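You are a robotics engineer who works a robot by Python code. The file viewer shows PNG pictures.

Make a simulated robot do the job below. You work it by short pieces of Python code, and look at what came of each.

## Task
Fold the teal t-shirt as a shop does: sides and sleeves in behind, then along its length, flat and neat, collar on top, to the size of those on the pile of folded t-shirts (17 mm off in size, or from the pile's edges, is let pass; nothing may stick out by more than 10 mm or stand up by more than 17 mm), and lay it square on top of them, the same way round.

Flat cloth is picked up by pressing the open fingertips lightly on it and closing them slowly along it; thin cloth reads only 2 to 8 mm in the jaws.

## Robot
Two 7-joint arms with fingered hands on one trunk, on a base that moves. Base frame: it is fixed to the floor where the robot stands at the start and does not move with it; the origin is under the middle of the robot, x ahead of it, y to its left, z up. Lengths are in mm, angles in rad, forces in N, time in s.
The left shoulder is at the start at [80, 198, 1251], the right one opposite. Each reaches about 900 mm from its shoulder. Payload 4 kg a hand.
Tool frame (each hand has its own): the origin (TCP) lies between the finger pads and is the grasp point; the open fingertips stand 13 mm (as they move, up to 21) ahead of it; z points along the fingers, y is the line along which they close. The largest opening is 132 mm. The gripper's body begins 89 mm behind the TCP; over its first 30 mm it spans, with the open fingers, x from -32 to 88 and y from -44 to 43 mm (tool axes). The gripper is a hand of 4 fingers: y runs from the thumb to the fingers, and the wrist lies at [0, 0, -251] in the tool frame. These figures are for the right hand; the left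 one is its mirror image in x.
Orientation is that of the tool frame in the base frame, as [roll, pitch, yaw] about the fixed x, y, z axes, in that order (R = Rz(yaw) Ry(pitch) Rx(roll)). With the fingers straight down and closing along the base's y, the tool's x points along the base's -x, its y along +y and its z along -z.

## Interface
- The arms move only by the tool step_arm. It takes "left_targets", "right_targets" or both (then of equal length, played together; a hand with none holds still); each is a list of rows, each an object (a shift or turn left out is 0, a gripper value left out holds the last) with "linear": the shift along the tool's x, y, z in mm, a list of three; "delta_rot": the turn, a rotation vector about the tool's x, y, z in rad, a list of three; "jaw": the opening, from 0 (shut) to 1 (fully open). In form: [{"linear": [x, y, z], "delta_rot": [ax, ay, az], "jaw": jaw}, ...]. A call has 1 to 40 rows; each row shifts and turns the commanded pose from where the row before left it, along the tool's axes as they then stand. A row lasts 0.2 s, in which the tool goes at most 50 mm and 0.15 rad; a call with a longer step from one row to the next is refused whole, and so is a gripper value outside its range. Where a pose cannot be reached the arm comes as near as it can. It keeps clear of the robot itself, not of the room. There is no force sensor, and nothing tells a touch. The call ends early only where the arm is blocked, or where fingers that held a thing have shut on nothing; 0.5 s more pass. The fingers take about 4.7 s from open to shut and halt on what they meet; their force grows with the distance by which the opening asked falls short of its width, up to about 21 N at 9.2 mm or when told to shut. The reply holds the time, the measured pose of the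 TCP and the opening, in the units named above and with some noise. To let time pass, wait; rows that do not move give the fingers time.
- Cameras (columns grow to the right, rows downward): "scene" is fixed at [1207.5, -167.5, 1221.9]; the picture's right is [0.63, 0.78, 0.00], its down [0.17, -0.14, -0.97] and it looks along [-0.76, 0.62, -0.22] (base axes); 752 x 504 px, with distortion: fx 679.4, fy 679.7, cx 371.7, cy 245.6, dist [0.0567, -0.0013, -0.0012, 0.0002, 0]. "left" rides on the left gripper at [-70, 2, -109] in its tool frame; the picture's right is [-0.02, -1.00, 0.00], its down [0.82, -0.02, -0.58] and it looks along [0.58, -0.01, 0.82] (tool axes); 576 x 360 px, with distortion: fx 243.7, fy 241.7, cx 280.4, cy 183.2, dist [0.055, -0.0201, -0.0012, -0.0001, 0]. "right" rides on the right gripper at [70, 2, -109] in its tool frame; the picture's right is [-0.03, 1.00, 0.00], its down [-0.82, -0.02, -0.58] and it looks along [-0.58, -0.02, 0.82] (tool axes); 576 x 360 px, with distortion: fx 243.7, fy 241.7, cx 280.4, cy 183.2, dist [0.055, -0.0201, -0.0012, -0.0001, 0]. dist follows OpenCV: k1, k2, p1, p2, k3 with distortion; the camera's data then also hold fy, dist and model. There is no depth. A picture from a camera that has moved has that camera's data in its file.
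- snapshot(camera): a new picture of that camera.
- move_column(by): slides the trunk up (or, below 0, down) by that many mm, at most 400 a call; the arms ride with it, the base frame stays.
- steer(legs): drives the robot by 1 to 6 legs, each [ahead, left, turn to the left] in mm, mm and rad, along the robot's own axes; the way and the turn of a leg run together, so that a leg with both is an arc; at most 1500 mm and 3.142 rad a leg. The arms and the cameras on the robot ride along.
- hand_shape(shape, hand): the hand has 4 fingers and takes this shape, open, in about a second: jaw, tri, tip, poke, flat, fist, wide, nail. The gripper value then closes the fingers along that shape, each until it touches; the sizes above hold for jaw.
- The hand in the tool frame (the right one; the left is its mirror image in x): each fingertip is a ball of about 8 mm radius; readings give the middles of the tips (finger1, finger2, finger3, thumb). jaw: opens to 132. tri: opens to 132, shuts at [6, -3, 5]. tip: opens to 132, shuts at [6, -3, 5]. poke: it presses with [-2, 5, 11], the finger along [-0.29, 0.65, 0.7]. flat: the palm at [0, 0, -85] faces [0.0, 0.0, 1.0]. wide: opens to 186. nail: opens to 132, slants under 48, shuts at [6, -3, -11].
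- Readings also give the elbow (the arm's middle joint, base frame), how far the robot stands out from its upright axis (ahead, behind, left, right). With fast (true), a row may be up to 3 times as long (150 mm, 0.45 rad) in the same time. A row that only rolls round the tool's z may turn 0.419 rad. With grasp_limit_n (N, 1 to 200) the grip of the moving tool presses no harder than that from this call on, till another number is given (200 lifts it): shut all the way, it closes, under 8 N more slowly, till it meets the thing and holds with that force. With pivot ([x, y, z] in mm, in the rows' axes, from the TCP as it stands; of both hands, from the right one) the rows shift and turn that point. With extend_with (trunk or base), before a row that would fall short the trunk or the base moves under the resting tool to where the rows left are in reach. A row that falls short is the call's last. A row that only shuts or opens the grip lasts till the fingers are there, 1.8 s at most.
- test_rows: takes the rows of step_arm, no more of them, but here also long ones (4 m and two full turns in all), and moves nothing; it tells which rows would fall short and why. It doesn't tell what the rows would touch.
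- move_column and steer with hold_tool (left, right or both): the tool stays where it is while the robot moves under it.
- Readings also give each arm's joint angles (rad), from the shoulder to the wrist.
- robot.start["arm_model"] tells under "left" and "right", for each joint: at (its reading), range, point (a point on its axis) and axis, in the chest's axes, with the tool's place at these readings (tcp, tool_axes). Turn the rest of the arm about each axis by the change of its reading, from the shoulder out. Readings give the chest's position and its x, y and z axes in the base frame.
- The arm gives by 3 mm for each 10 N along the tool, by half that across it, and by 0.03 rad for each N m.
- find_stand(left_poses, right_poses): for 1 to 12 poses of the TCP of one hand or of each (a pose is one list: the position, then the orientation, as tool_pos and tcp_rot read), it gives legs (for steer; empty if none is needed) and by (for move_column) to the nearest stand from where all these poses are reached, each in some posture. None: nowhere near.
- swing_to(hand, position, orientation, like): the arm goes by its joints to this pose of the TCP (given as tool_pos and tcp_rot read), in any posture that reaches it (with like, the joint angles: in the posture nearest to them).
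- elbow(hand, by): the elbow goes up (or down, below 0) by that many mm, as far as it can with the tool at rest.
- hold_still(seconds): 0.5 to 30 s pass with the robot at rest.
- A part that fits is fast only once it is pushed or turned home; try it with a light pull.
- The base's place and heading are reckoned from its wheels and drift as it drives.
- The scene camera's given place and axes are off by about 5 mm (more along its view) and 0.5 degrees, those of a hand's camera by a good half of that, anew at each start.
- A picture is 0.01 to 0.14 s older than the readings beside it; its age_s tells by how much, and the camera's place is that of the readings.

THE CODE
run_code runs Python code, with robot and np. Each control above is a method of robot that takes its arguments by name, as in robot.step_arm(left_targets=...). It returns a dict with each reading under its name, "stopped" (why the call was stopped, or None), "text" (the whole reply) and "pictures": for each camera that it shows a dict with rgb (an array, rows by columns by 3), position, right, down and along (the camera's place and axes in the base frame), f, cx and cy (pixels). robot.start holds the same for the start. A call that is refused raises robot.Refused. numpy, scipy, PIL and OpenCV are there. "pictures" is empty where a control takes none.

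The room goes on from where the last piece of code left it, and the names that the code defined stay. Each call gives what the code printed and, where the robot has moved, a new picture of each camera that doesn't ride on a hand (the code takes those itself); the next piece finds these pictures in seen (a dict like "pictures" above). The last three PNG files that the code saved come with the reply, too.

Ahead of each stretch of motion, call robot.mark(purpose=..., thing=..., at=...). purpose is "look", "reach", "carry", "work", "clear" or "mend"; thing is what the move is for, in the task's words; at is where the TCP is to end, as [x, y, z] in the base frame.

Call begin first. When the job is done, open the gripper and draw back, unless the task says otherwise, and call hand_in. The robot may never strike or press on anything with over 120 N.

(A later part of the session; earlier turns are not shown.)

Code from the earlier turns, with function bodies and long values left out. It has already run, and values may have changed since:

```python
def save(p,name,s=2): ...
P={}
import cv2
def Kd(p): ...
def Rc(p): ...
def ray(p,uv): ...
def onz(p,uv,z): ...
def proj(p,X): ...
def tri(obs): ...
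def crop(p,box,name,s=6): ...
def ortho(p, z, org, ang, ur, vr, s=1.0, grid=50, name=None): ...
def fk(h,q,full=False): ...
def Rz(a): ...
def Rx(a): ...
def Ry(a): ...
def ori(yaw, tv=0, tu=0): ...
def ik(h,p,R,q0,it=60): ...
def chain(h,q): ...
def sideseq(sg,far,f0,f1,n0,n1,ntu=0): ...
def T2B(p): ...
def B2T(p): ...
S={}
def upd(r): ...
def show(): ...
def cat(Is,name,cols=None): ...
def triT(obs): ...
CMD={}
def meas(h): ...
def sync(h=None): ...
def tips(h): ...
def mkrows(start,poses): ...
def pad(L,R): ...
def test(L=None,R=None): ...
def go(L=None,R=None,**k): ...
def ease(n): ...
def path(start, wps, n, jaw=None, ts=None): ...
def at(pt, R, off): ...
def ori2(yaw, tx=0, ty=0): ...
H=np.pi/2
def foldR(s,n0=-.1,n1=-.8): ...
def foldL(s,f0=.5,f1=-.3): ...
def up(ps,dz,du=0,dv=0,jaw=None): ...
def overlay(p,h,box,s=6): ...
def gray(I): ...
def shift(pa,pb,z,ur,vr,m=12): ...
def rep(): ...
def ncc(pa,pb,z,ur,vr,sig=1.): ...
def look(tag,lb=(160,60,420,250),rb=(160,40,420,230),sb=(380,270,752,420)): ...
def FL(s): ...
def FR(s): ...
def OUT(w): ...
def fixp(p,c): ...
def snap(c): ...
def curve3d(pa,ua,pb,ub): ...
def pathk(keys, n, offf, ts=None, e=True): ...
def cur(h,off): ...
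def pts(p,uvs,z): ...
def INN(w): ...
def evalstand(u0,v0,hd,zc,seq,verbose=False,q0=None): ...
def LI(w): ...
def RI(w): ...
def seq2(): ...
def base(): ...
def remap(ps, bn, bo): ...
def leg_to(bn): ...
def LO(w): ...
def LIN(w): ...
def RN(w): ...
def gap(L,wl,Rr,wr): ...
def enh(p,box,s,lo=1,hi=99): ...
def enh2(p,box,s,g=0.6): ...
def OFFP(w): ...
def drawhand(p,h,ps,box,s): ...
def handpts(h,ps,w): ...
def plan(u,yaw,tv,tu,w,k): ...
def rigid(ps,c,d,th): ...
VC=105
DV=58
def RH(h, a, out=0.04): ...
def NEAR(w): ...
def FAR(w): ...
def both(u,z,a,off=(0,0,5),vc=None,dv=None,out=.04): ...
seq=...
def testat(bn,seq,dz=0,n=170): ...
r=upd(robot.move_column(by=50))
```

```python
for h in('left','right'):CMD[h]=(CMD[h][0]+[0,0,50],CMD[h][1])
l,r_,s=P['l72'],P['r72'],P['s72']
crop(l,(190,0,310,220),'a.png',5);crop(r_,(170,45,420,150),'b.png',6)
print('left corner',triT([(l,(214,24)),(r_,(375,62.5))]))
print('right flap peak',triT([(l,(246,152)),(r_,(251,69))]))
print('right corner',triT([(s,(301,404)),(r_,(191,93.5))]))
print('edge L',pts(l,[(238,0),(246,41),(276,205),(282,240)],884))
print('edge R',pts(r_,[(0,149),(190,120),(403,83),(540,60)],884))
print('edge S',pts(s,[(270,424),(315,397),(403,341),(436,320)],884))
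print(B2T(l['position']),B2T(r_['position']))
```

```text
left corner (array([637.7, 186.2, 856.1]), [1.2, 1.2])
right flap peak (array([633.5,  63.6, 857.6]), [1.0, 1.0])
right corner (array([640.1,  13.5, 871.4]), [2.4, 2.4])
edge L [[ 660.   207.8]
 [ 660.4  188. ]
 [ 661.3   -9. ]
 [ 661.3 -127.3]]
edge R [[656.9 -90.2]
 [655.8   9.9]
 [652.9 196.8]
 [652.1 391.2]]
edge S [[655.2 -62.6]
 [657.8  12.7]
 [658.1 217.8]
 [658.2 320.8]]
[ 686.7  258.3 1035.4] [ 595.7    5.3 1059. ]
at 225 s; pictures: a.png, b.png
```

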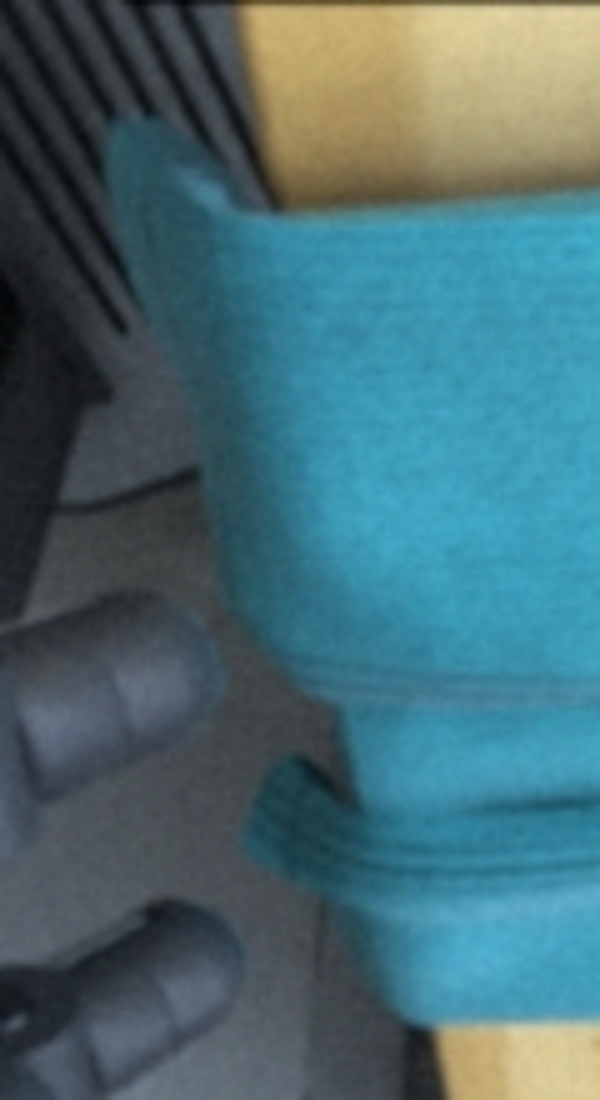

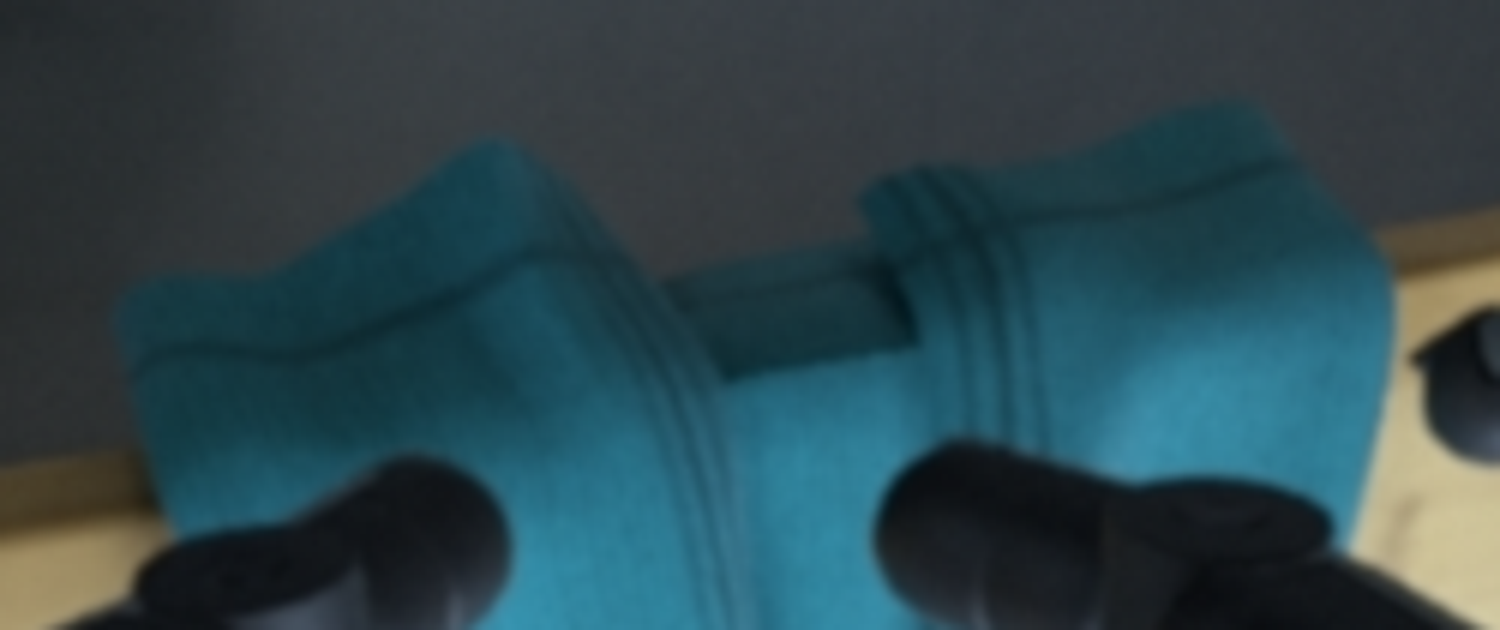

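```python
A=-.85;W0=95
seq=[both(575,905,-.75,NEAR(W0)),both(600,838,A,NEAR(W0)),both(655,838,A,NEAR(W0)),both(640,875,A,NEAR(60)),both(657,897,A,NEAR(4)),both(610,970,-.6),both(590,1025,-.5),both(650,1062,-.45),both(712,1072,-.35),both(790,1048,-.1),both(850,995,.22),both(884,925,.55),both(925,925,.55),both(930,990,.2)]
for u0 in(385,395,405):testat([u0,VC,0],seq,0,120)
o=B2T(r_['position'])
for uv in((297,88),(306,105)):
    print([ (z,np.round(pts(r_,[uv],z)[0]).tolist()) for z in(886,870,860,850,845)])
```

```text
[385, 105, 0] 0 right hand would fall short: row 13 (row 13: the arm is stretched; short by 5.0 mm and 0.0 rad; another posture of the a
[395, 105, 0] 0 every row is in reach
[405, 105, 0] 0 left hand would fall short: row 1, 2 (row 1: joint 1 at its end (1 is at the shoulder); short by 6.0 mm and 0.035 rad; a | right hand would fall short: row 1, 2 (row 1: joint 1 at its end (1 is at the shoulder); short by 4.0 mm and 0.052 rad; 
[(886, [643.0, 90.0]), (870, [648.0, 98.0]), (860, [651.0, 103.0]), (850, [653.0, 108.0]), (845, [655.0, 110.0])]
[(886, [657.0, 98.0]), (870, [663.0, 107.0]), (860, [666.0, 112.0]), (850, [670.0, 118.0]), (845, [672.0, 120.0])]
at 225 s; pictures: scene
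```

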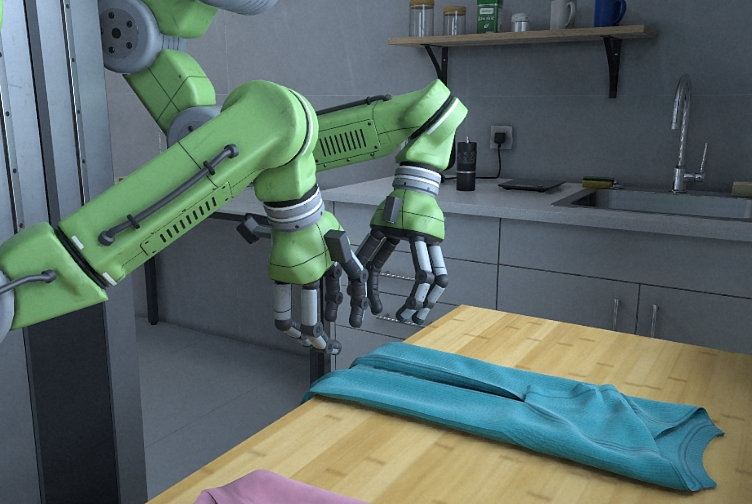

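```python
def toolpt(h,uv,x):
    sx=1 if h=='right' else -1
    c=np.array([70*sx,2,-109.]);rt=np.array([-.03,1,0]) if h=='right' else np.array([-.02,-1,0]);dn=np.array([-.82*sx,-.02,-.58]);al=np.array([-.58*sx,-.015,.82])
    n=cv2.undistortPoints(np.array([[uv]],float),np.array([[243.7,0,280.4],[0,241.7,183.2],[0,0,1]]),np.array([.055,-.0201,-.0012,-.0001,0]))[0,0]
    d=al+n[0]*rt+n[1]*dn;return np.round(c+d*(x*sx-c[0])/d[0],1).tolist()
print('w49',[toolpt('left',uv,x) for uv,x in(((220,131),18),((174,133.5),27),((102.5,177.5),28),((389,143),27))])
print('w85',[toolpt('right',uv,x) for uv,x in(((385,131),18),((425,134),27),((482,176),28),((160,143.5),27))])
print('w30',[toolpt('right',uv,x) for uv,x in(((330,131),18),((374,132),27),((433,168),28))])
A=-1.2;W0=75
seq=[both(585,900,-1.0,NEAR(W0)),both(610,836,A,NEAR(W0)),both(668,836,A,NEAR(W0)),both(640,875,A,NEAR(60)),both(657,897,A,NEAR(4)),both(610,970,-.9),both(585,1025,-.6),both(650,1062,-.45)]
for u0 in(260,290,320,350):testat([u0,VC,0],seq,0,140)
# the table top's thickness from the right camera
col=r_['rgb'][140:175,2:6].mean(1).round().astype(int);print([(140+i,*c) for i,c in enumerate(col.tolist())])
```

```text
w49 [[-18.0, 32.0, 11.1], [-27.0, 44.8, -13.5], [-28.0, 53.0, -48.2], [-27.0, -42.6, -18.9]]
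w85 [[18.0, 53.4, 8.4], [27.0, 58.7, -16.3], [28.0, 59.2, -48.5], [27.0, -47.6, -18.2]]
w30 [[18.0, 26.3, 10.8], [27.0, 39.9, -12.5], [28.0, 48.1, -43.4]]
[260, 105, 0] 0 every row is in reach
[290, 105, 0] 0 every row is in reach
[320, 105, 0] 0 every row is in reach
[350, 105, 0] 0 left hand would fall short: row 2 (row 2: joint 1 at its end (1 is at the shoulder); short by 52.0 mm and 0.175 rad; another posture of the  | right hand would fall short: row 2 (row 2: joint 1 at its end (1 is at the shoulder); short by 41.0 mm and 0.14 rad; another posture of the 
[(140, 33, 36, 38), (141, 32, 36, 38), (142, 32, 35, 37), (143, 31, 35, 37), (144, 31, 34, 36), (145, 31, 34, 35), (146, 31, 34, 34), (147, 32, 34, 33), (148, 42, 42, 36), (149, 57, 54, 44), (150, 64, 60, 46), (151, 67, 62, 45), (152, 66, 61, 44), (153, 65, 59, 42), (154, 64, 58, 41), (155, 65, 59, 42), (156, 66, 60, 44), (157, 66, 61, 44), (158, 65, 60, 42), (159, 63, 56, 38), (160, 62, 55, 35), (161, 68, 60, 36), (162, 80, 70, 43), (163, 98, 86, 54), (164, 116, 103, 67), (165, 136, 120, 80), (166, 152, 135, 92), (167, 160, 144, 98), (168, 164, 147, 100), (169, 164, 148, 100), (170, 165, 148, 101), (171, 165, 148, 101), (172, 165, 148, 100), (173, 164, 147, 100), (174, 164, 146, 99)]
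at 225 s; pictures: scene
```

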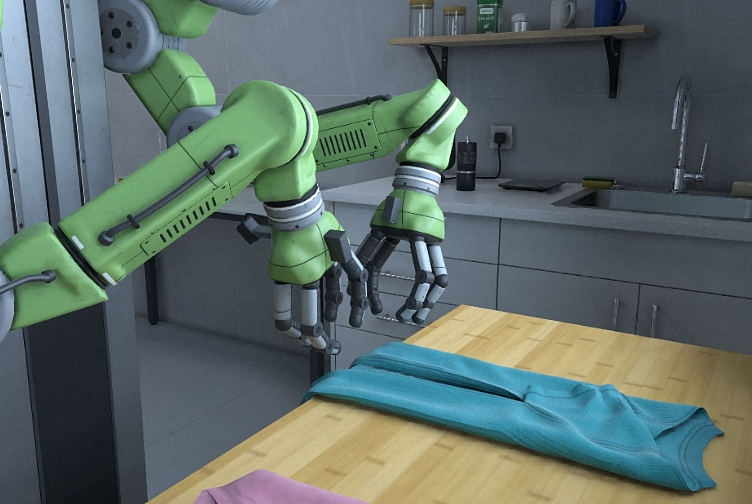

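```python
ut=pts(r_,[(4,164)],884)[0][0];print('edge',ut,[(z,round(pts(r_,[(4,148.5)],z)[0][0],1)) for z in(870,865,860,855,850)])
for A in(-1.4,-1.3):
  W0=70
  seq=[both(600,900,A+.15,NEAR(W0)),both(615,836,A,NEAR(W0)),both(668,836,A,NEAR(W0)),both(640,875,A,NEAR(60)),both(657,897,A,NEAR(4)),both(590,950,-1.0),both(510,1010,-.6),both(560,1055,-.5),both(622,1072,-.35),both(700,1048,-.1),both(760,995,.22),both(794,925,.55),both(838,925,.55),both(840,990,.2)]
  for u0 in(290,305,320):testat([u0,VC,0],seq,0,110)
```

```text
edge 665.7975504407526 [(870, np.float64(661.8)), (865, np.float64(663.6)), (860, np.float64(665.3)), (855, np.float64(667.1)), (850, np.float64(668.8))]
[290, 105, 0] 0 left hand would fall short: row 13 (row 13: the arm is stretched; short by 10.0 mm and 0.0 rad; another postur | right hand would fall short: row 13 (row 13: the arm is stretched; short by 13.0 mm and 0.0 rad; another postu
[305, 105, 0] 0 every row is in reach
[320, 105, 0] 0 every row is in reach
[290, 105, 0] 0 left hand would fall short: row 13 (row 13: the arm is stretched; short by 10.0 mm and 0.0 rad; another postur | right hand would fall short: row 13 (row 13: the arm is stretched; short by 12.0 mm and 0.0 rad; another postu
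[305, 105, 0] 0 every row is in reach
[320, 105, 0] 0 every row is in reach
at 225 s; pictures: scene
```

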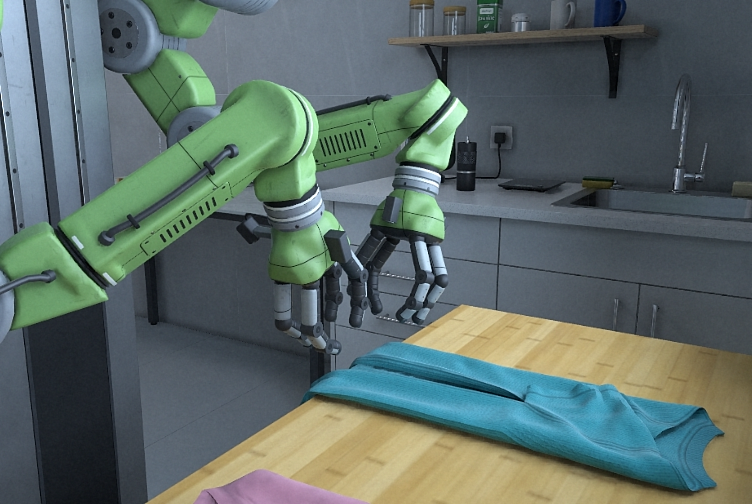

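```python
bn=[315,105,0];bo=base();lg=leg_to(bn);print(lg)
robot.mark(purpose='reach',thing='teal t-shirt (hem)',at=list(T2B(remap(CMD['right'],bo,bn)[0])))
r=upd(robot.steer(legs=[lg]));print(r['stopped'],np.round(base(),3).tolist())
old=dict(CMD);sync()
for h in('left','right'):
    print(h,CMD[h][0],remap(old[h],bo,base())[0])
    CMD[h]=remap(old[h],bo,base())
look('73',(0,0,576,360),(0,0,576,360),(200,270,752,504))
```

```text
[-80.09671426188963, 182.47181737745925, -0.305]
None [314.948, 110.706, -0.003]
left [623.7 240.4 956.5] [628.1 239.7 956.2]
right [577.2 143.7 958.7] [580.3 143.4 957.9]
at 227 s; pictures: scene, a.png, b.png, c.png
```

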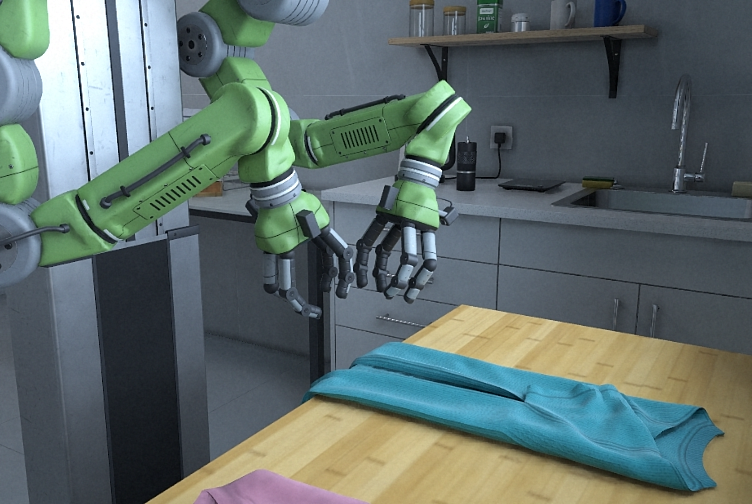

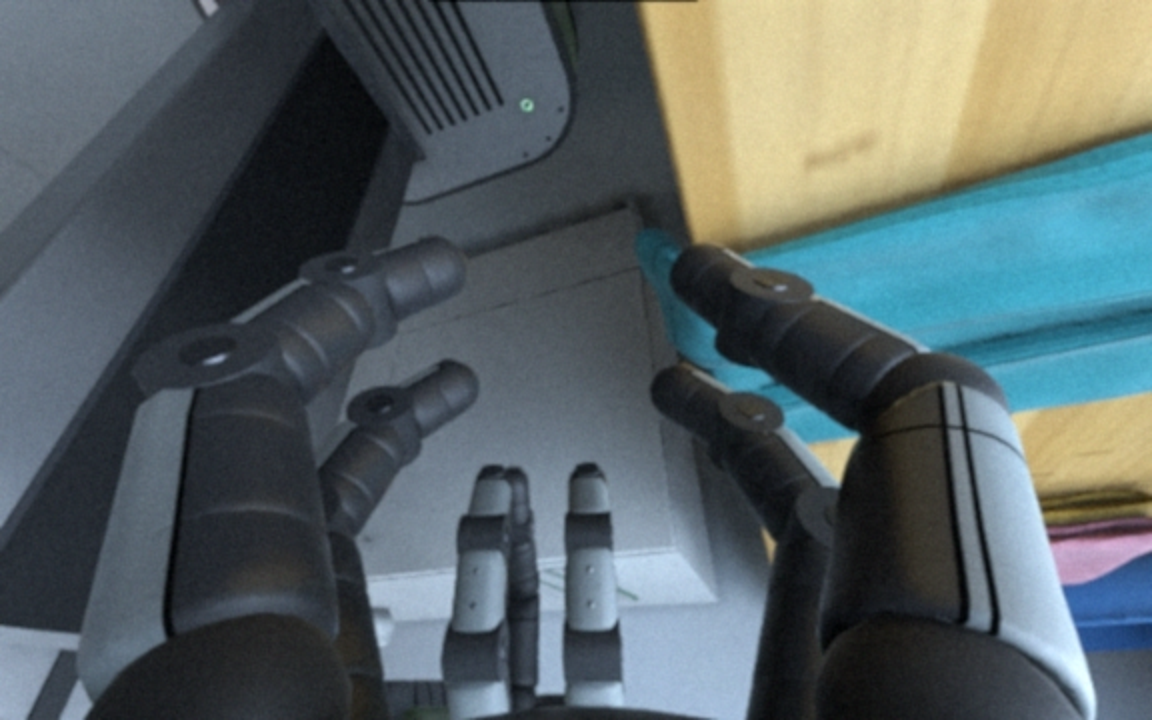

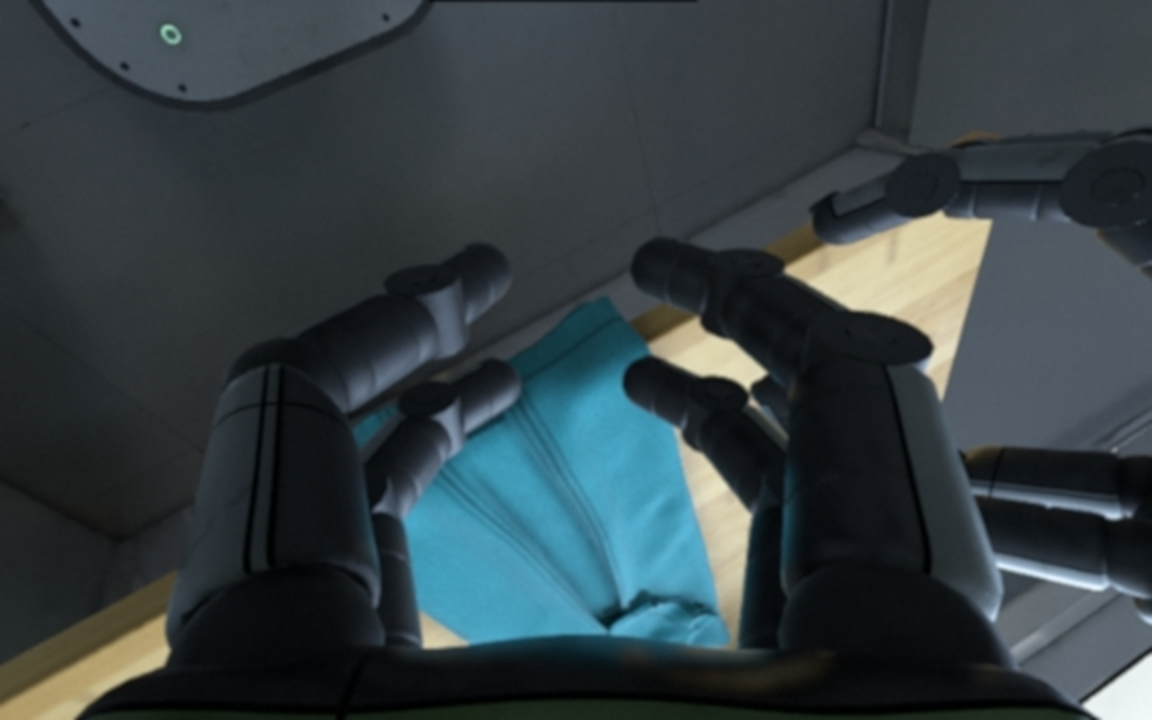

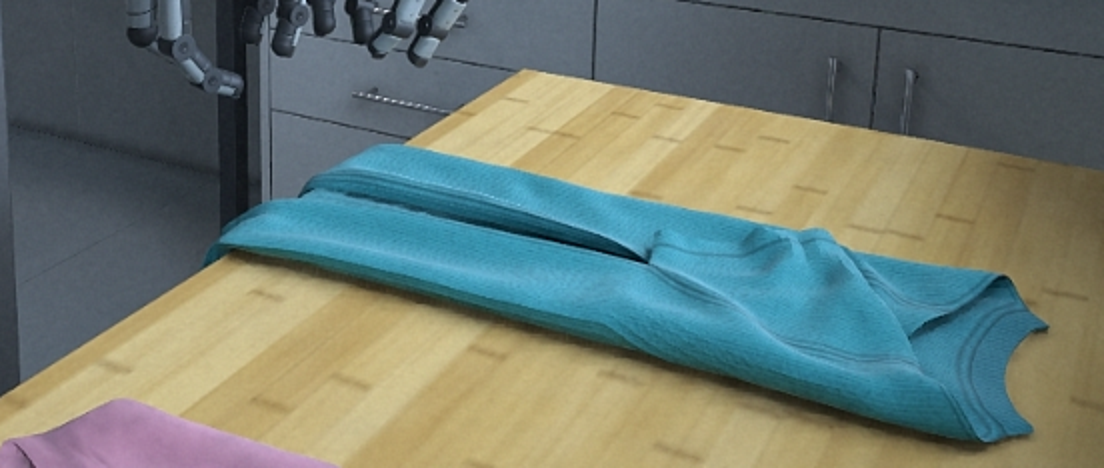

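```python
A=-1.4;W0=70;VC=103
tg=both(606,850,A,NEAR(W0))
mid=both(590,915,-.75,NEAR(W0))
L=pathk([CMD['left']+(50,),(mid['left'][0]+[0,45,0],ori(-3*H-.15,.2,-.7),62),tg['left']+(W0,)],24,lambda w:(0,0,0))
Rr=pathk([CMD['right']+(30,),(mid['right'][0]+[-10,25,0],ori(.75,-.25,-.6),55),tg['right']+(W0,)],24,lambda w:(0,0,0))
print(min(gap(a,a[2],b,b[2]) for a,b in zip(L,Rr)),gap(L[-1],70,Rr[-1],70))
for h,X in(('left',L),('right',Rr)):
    Q=np.vstack([np.c_[handpts(h,x,x[2])] for x in X]);m=Q[:,2]-Q[:,3]<912;print(h,(Q[m,0]+Q[m,3]).max())
r=robot.test_rows(**pad(L,Rr));print(r['text'][:300])
if r['text'].startswith('every'):
    robot.mark(purpose='reach',thing='teal t-shirt (hem)',at=list(T2B(Rr[-1][0])))
    go(L,Rr);rep()
    look('74',(0,0,576,360),(0,0,576,360),(200,270,520,470))
```

```text
16.9 16.9
left 616.0000000000001
right 616.0
every row is in reach
left fingertips at the last pose, as now bent (base frame): [[511.0, 369.0, 860.0], [524.0, 336.0, 861.0], [532.0, 341.0, 925.0], [520.0, 375.0, 924.0]]
right fingertips at the last pose, as now bent (base frame): [[565.0, 226.0, 869.0], [552.0, 260.0, 871.0], [561.0, 261.0, 91
left [605.2 161.6 892.8] err [-3.1 -1.1 -0.4] rot err [-0.  0.  2.] w 68.5
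right [606.2  41.7 893.9] err [-2.2 -1.5  0.7] rot err [7. 3. 4.] w 68.5
left [[-18.0, 42.0, 4.0], [18.3, 42.0, 6.2], [17.6, -42.0, 5.0], [-18.2, -43.2, 5.3]] 
 [[602.  177.9 850. ]
 [604.2 141.6 851.1]
 [617.4 145.7 934. ]
 [617.8 181.5 933.7]]
right [[17.8, 42.0, 5.2], [-18.5, 41.8, 5.2], [-17.9, -42.3, 6.5], [19.4, -42.0, 5.4]] 
 [[604.1  25.9 850.8]
 [604.   62.2 852.7]
 [619.9  57.8 935.2]
 [618.9  20.5 933.4]]
at 233 s; pictures: scene, a.png, b.png, c.png
```

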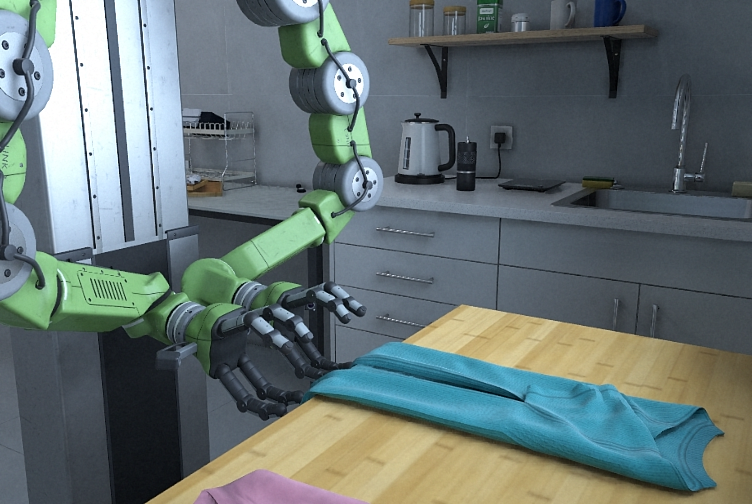

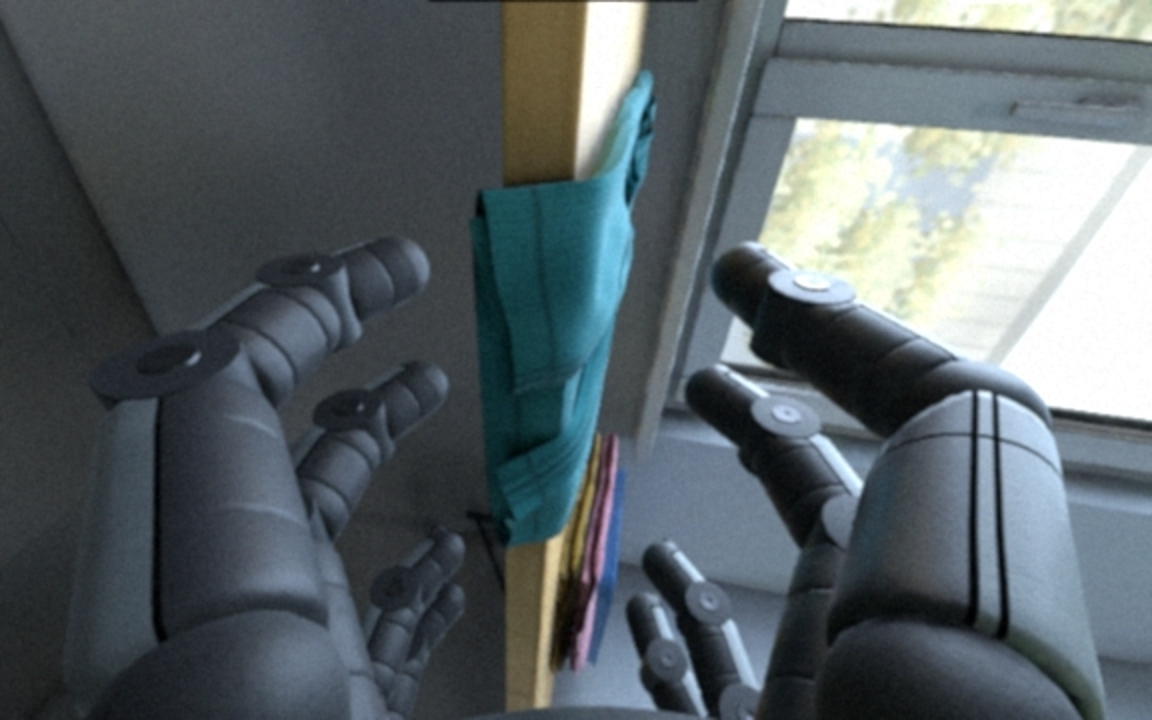

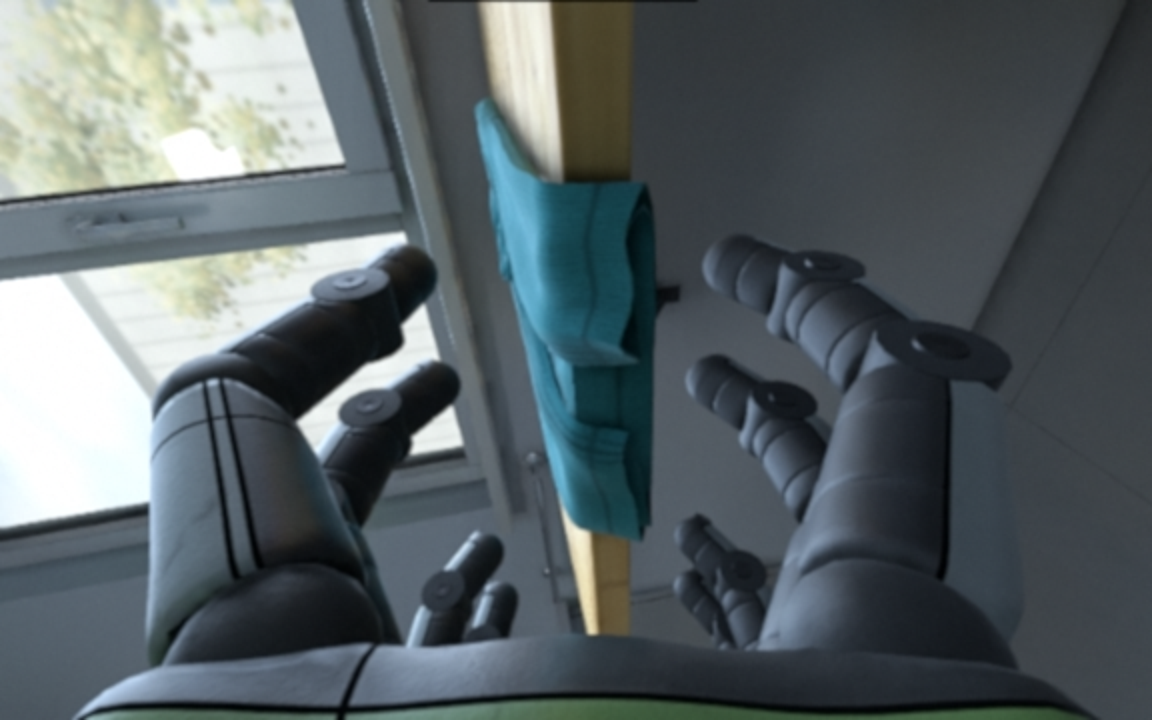

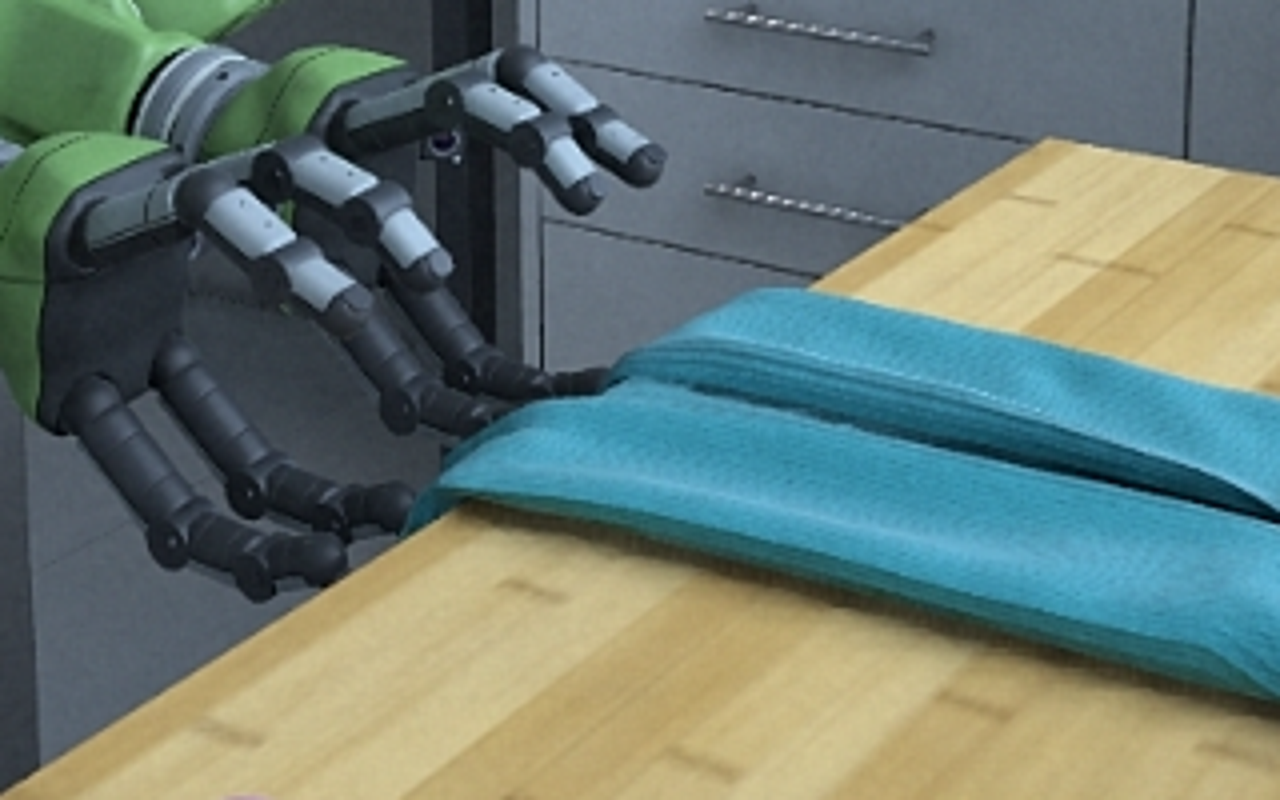

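```python
for h in('left','right'):CMD[h]=(meas(h)[0],CMD[h][1])
l,r_=P['l74'],P['r74']
print(B2T(l['position']),B2T(r_['position']))
crop(l,(225,70,335,290),'a.png',5);crop(r_,(235,70,345,290),'b.png',5)
print('left flap corner',triT([(l,(241,95)),(r_,(321,269.5))]))
print('left body corner',triT([(l,(236.5,109)),(r_,(325,262))]))
print('right corner',triT([(l,(252.5,273)),(r_,(322,91.5))]))
print('left flap edge',triT([(l,(257,196)),(r_,(313,215))]))
print('right flap edge',triT([(l,(248,232)),(r_,(318,181))]))
def onu(p,uv,u):
    a=np.array([*pts(p,[uv],800)[0],800.]);c=B2T(p['position']);d=a-c
    return np.round(c+d*(u-c[0])/d[0],1).tolist()
for u in(658,662,666):
    print(u,'top',onu(l,(288,60),u),onu(r_,(279,60),u),'bottom',onu(l,(251,60),u),onu(r_,(316,60),u))
print('hem',[onu(l,uv,652) for uv in((236.5,112),(238,160),(243,220),(246,255))],[onu(r_,uv,652) for uv in((326,105),(327.5,140),(327,200),(325,258))])
print('sides',onu(l,(265,92),650),onu(r_,(300,91),650))
```

```text
[497.7 232.  906.1] [499.1 -28.7 910.4]
left flap corner (array([640.2, 188.9, 860.2]), [0.6, 0.6])
left body corner (array([641.6, 179.6, 856.3]), [1.0, 1.0])
right corner (array([640.1,  13.3, 865.9]), [1.9, 1.9])
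left flap edge (array([641.6, 112.7, 869.4]), [1.5, 1.5])
right flap edge (array([637.4,  75.7, 865.1]), [0.5, 0.5])
658 top [658.0, 207.1, 884.8] [658.0, -2.4, 884.9] bottom [658.0, 205.0, 862.2] [658.0, -0.1, 862.4]
662 top [662.0, 206.5, 884.2] [662.0, -1.7, 884.3] bottom [662.0, 204.3, 861.1] [662.0, 0.6, 861.1]
666 top [666.0, 205.8, 883.7] [666.0, -1.1, 883.6] bottom [666.0, 203.6, 860.0] [666.0, 1.3, 859.9]
hem [[652.0, 173.9, 853.7], [652.0, 136.7, 853.2], [652.0, 73.8, 855.6], [652.0, 24.6, 857.7]] [[652.0, 25.9, 856.9], [652.0, 51.4, 854.6], [652.0, 108.5, 852.5], [652.0, 188.5, 851.4]]
sides [650.0, 189.6, 873.1] [650.0, 14.4, 874.5]
at 233 s; pictures: a.png, b.png
```

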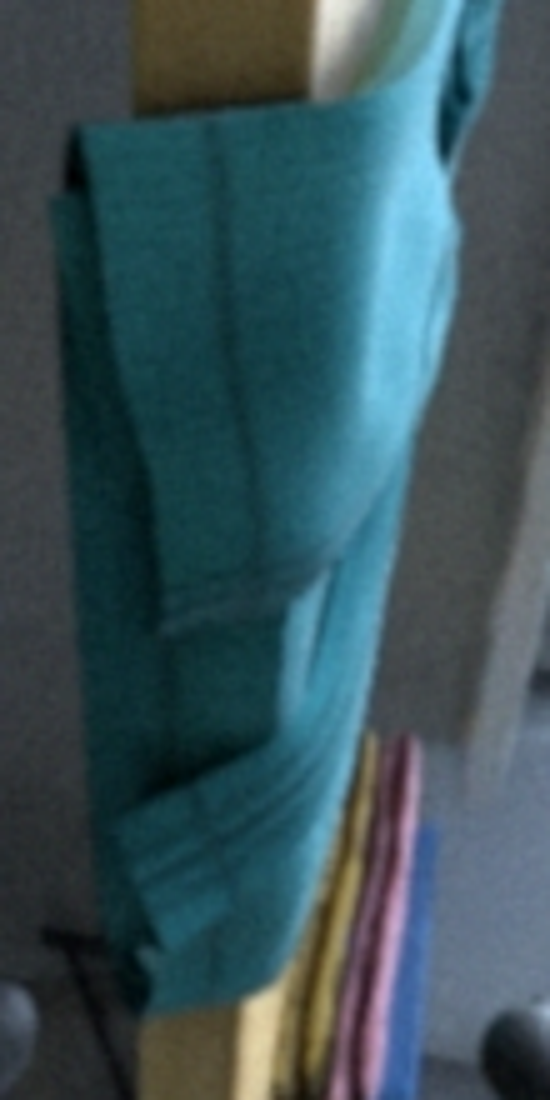

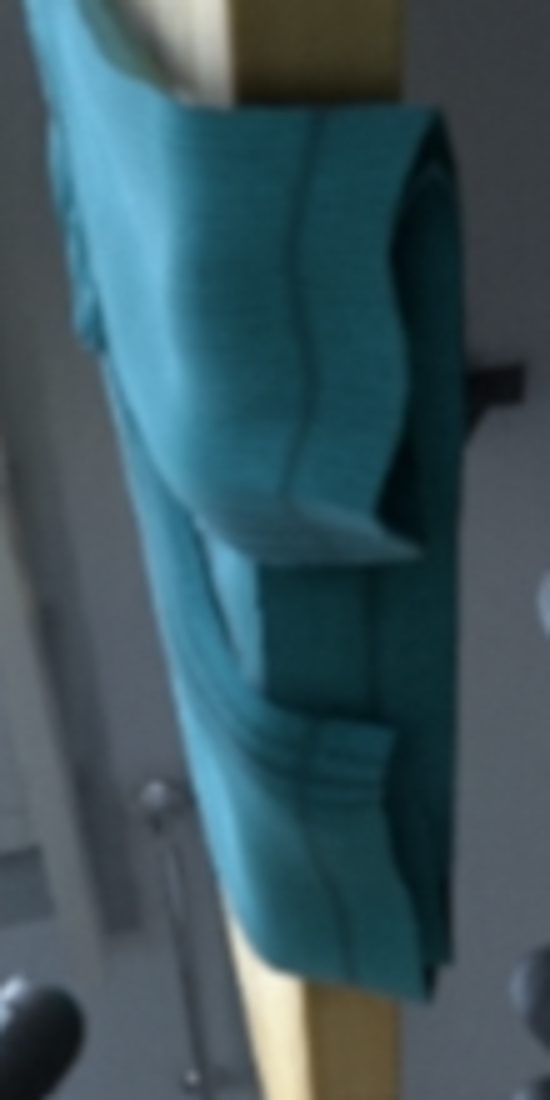

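```python
VC=101.8;DV=58
def bi(keys,n,offf,ts=None,e=True,start=True):
    # keys: (u,z,lean,opening) for both hands
    out={}
    for h,s in(('left',1),('right',-1)):
        K=[((u,VC+s*DV,z),RH(h,a),w) for u,z,a,w in keys]
        if start:K=[(cur(h,offf(WC)),CMD[h][1],WC)]+K
        out[h]=pathk(K,n,offf,ts,e)
    return out['left'],out['right']
WC=70
L1,R1_=bi([(628,840,A,70),(654,839.5,A,70),(660,845,A,70),(654,851,A,69),(647,859,A,66),(643,868,A,60),(644,878,A,52)],22,NEAR,ts=[0,.17,.36,.47,.58,.7,.84,1])
print(np.round([x[0]+x[1]@np.array(NEAR(x[2])) for x in L1]).tolist())
r=robot.test_rows(**pad(L1,R1_));print(r['text'][:100])
if r['text'].startswith('every'):
    robot.mark(purpose='reach',thing='teal t-shirt (hem)',at=list(T2B(R1_[-1][0])))
    go(L1,R1_);rep();WC=52
    look('75',(130,40,430,340),(130,40,430,340),(250,290,470,440))
```

```text
[[607.0, 160.0, 848.0], [611.0, 160.0, 845.0], [617.0, 160.0, 843.0], [622.0, 160.0, 841.0], [629.0, 160.0, 840.0], [636.0, 160.0, 840.0], [644.0, 160.0, 840.0], [651.0, 160.0, 840.0], [656.0, 160.0, 840.0], [659.0, 160.0, 843.0], [659.0, 160.0, 847.0], [655.0, 160.0, 850.0], [652.0, 160.0, 853.0], [648.0, 160.0, 857.0], [646.0, 160.0, 861.0], [644.0, 160.0, 864.0], [643.0, 160.0, 867.0], [643.0, 160.0, 870.0], [643.0, 160.0, 872.0], [643.0, 160.0, 875.0], [644.0, 160.0, 876.0], [644.0, 160.0, 878.0]]
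every row is in reach
left fingertips at the last pose, as now bent (base frame): [[547.0, 381.0, 87
left [645.4 161.  912.7] err [ 0.6 -0.2  0.4] rot err [-2.  0.  2.] w 52.5
right [645.   42.8 912.2] err [ 0.1  0.3 -0.1] rot err [-0.  0.  4.] w 51.4
left [[-17.7, 34.6, 4.6], [18.2, 34.2, 4.6], [17.6, -33.7, 5.8], [-18.4, -34.0, 5.4]] 
 [[644.  177.2 877.1]
 [644.2 141.3 879. ]
 [656.9 144.8 945.6]
 [656.5 180.7 944.5]]
right [[17.9, 33.6, 4.1], [-18.0, 34.4, 5.4], [-17.7, -33.9, 5.1], [19.6, -33.6, 5.8]] 
 [[643.4  26.2 877.7]
 [644.4  62.1 878.1]
 [655.7  59.2 945.4]
 [656.5  21.9 943.5]]
at 238 s; pictures: scene, a.png, b.png, c.png
```

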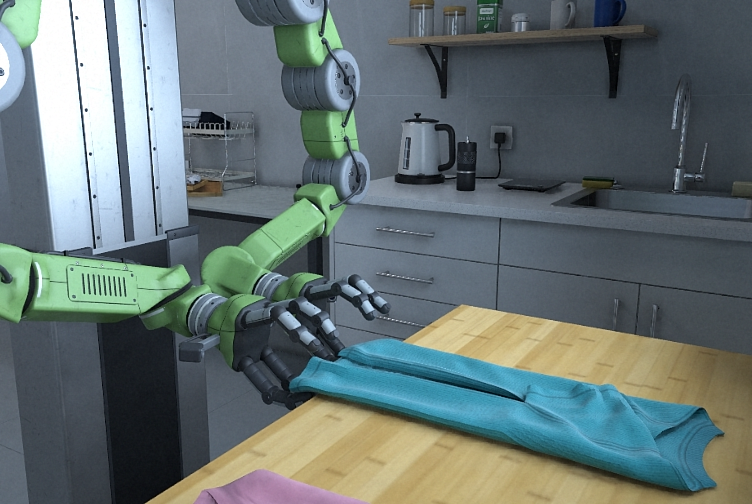

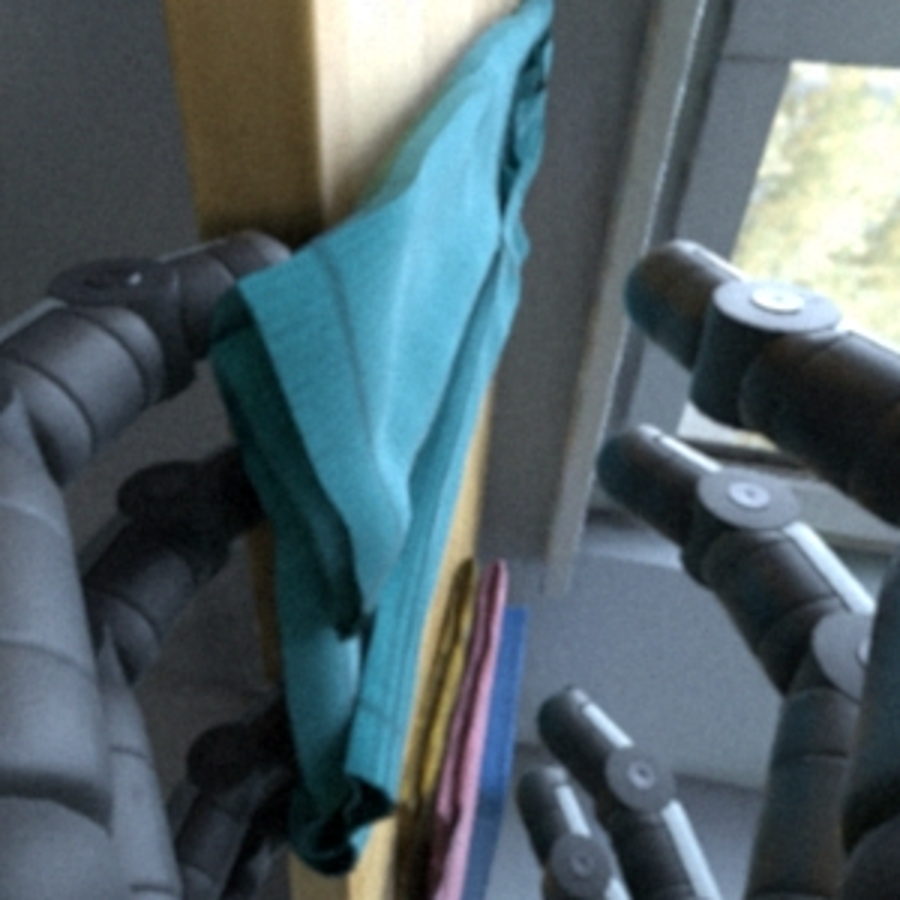

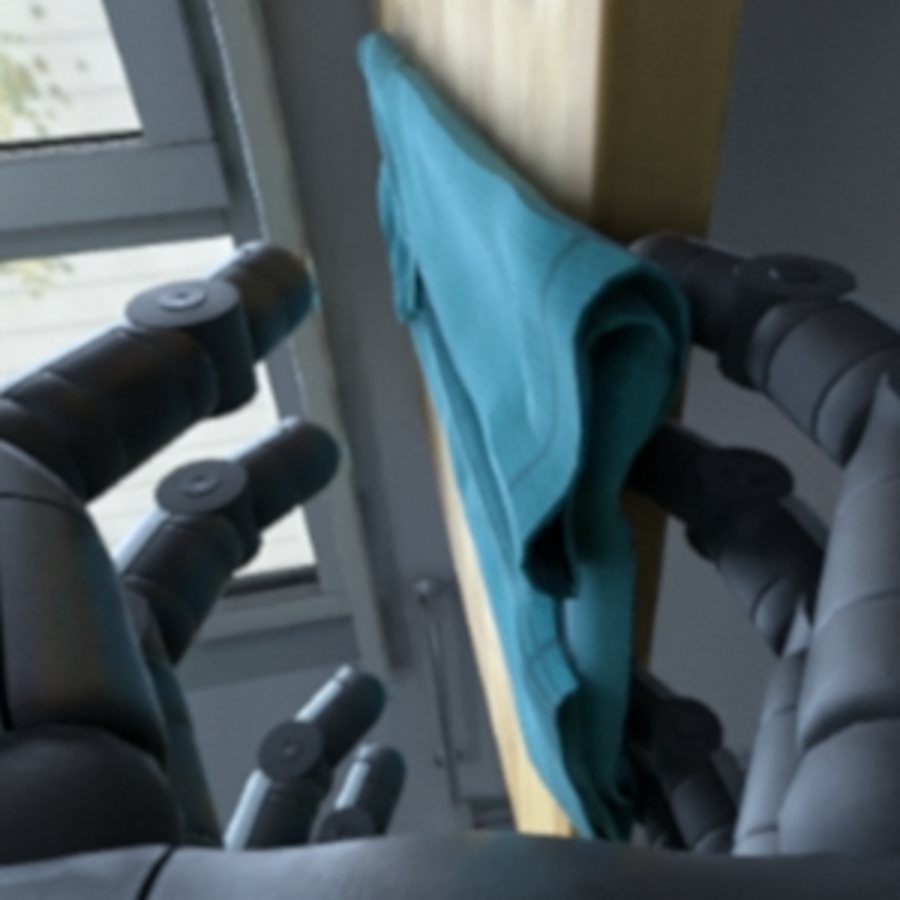

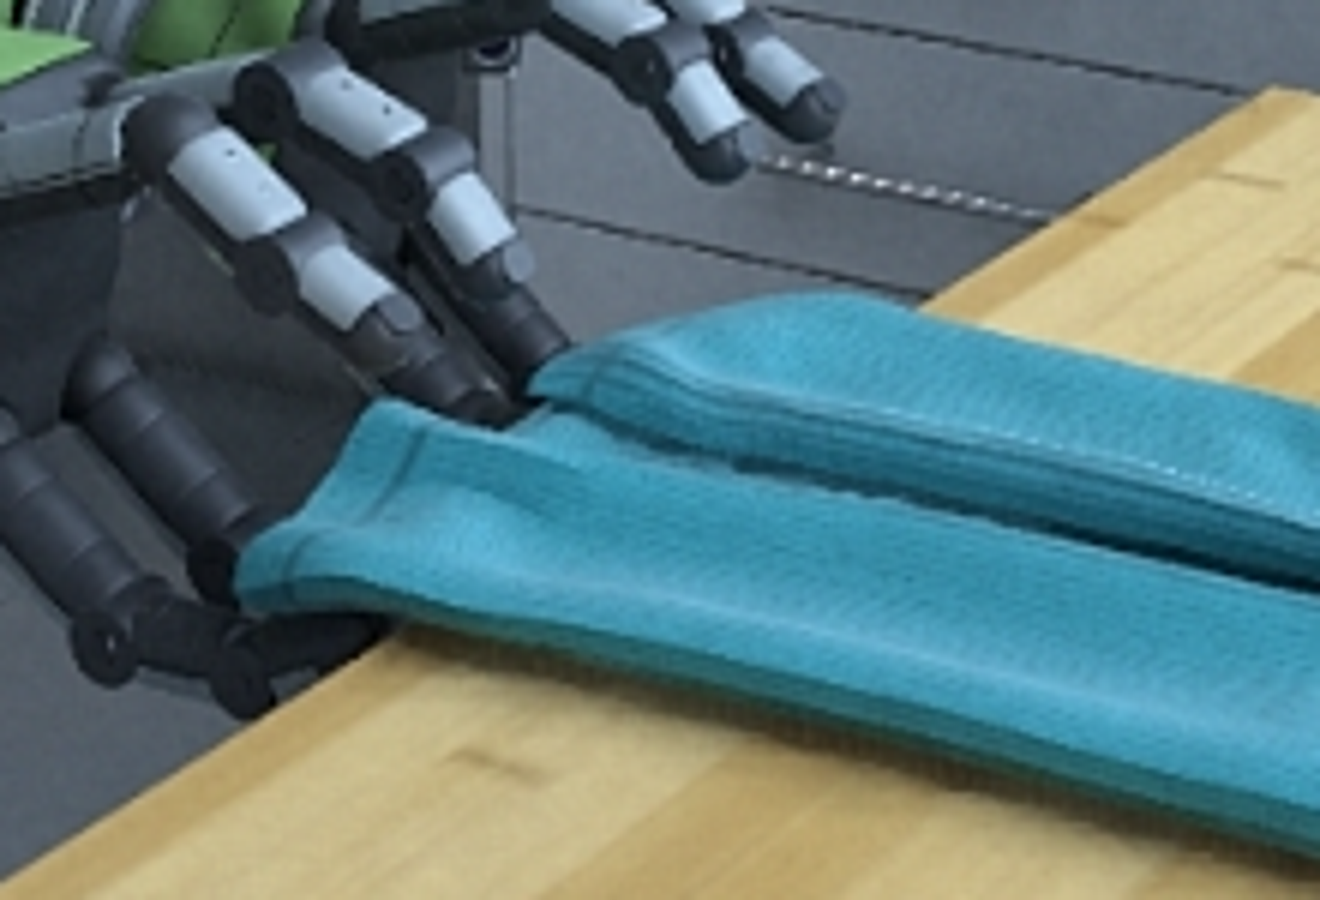

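```python
L1,R1_=bi([(650.5,880,A,46),(652,886,A,32),(654.5,891,A,16),(655,892,A,3)],11,NEAR,ts=[0,.22,.48,.76,1],e=False)
L1+=[L1[-1][:2]+(0,)]*2;R1_+=[R1_[-1][:2]+(0,)]*2
robot.mark(purpose='reach',thing='teal t-shirt (grip the hem)',at=list(T2B(R1_[-1][0])))
go(L1,R1_);rep();WC=0
look('76',(130,40,430,340),(130,40,430,340),(250,290,470,440))
```

```text
left [652.1 159.9 902.4] err [ 0.4 -0.3  0.2] rot err [-2. -2.  2.] w 11.5
right [651.4  44.2 901.8] err [-0.3  0.8 -0.4] rot err [-0.  0.  4.] w 12.2
left [[-17.9, 8.3, 1.8], [17.7, 9.4, 2.9], [18.9, -6.0, 2.7], [-17.7, -9.4, 2.9]] 
 [[652.4 177.4 893.2]
 [653.4 141.8 893.4]
 [655.8 141.3 908.6]
 [656.5 178.  910.4]]
right [[17.8, 4.8, 2.1], [-18.1, 8.0, 2.7], [-17.9, -7.9, 3.3], [18.6, -10.2, 3.0]] 
 [[652.7  26.6 896. ]
 [652.7  62.6 894.2]
 [656.   61.8 909.7]
 [656.2  25.2 910.6]]
at 243 s; pictures: scene, a.png, b.png, c.png
```

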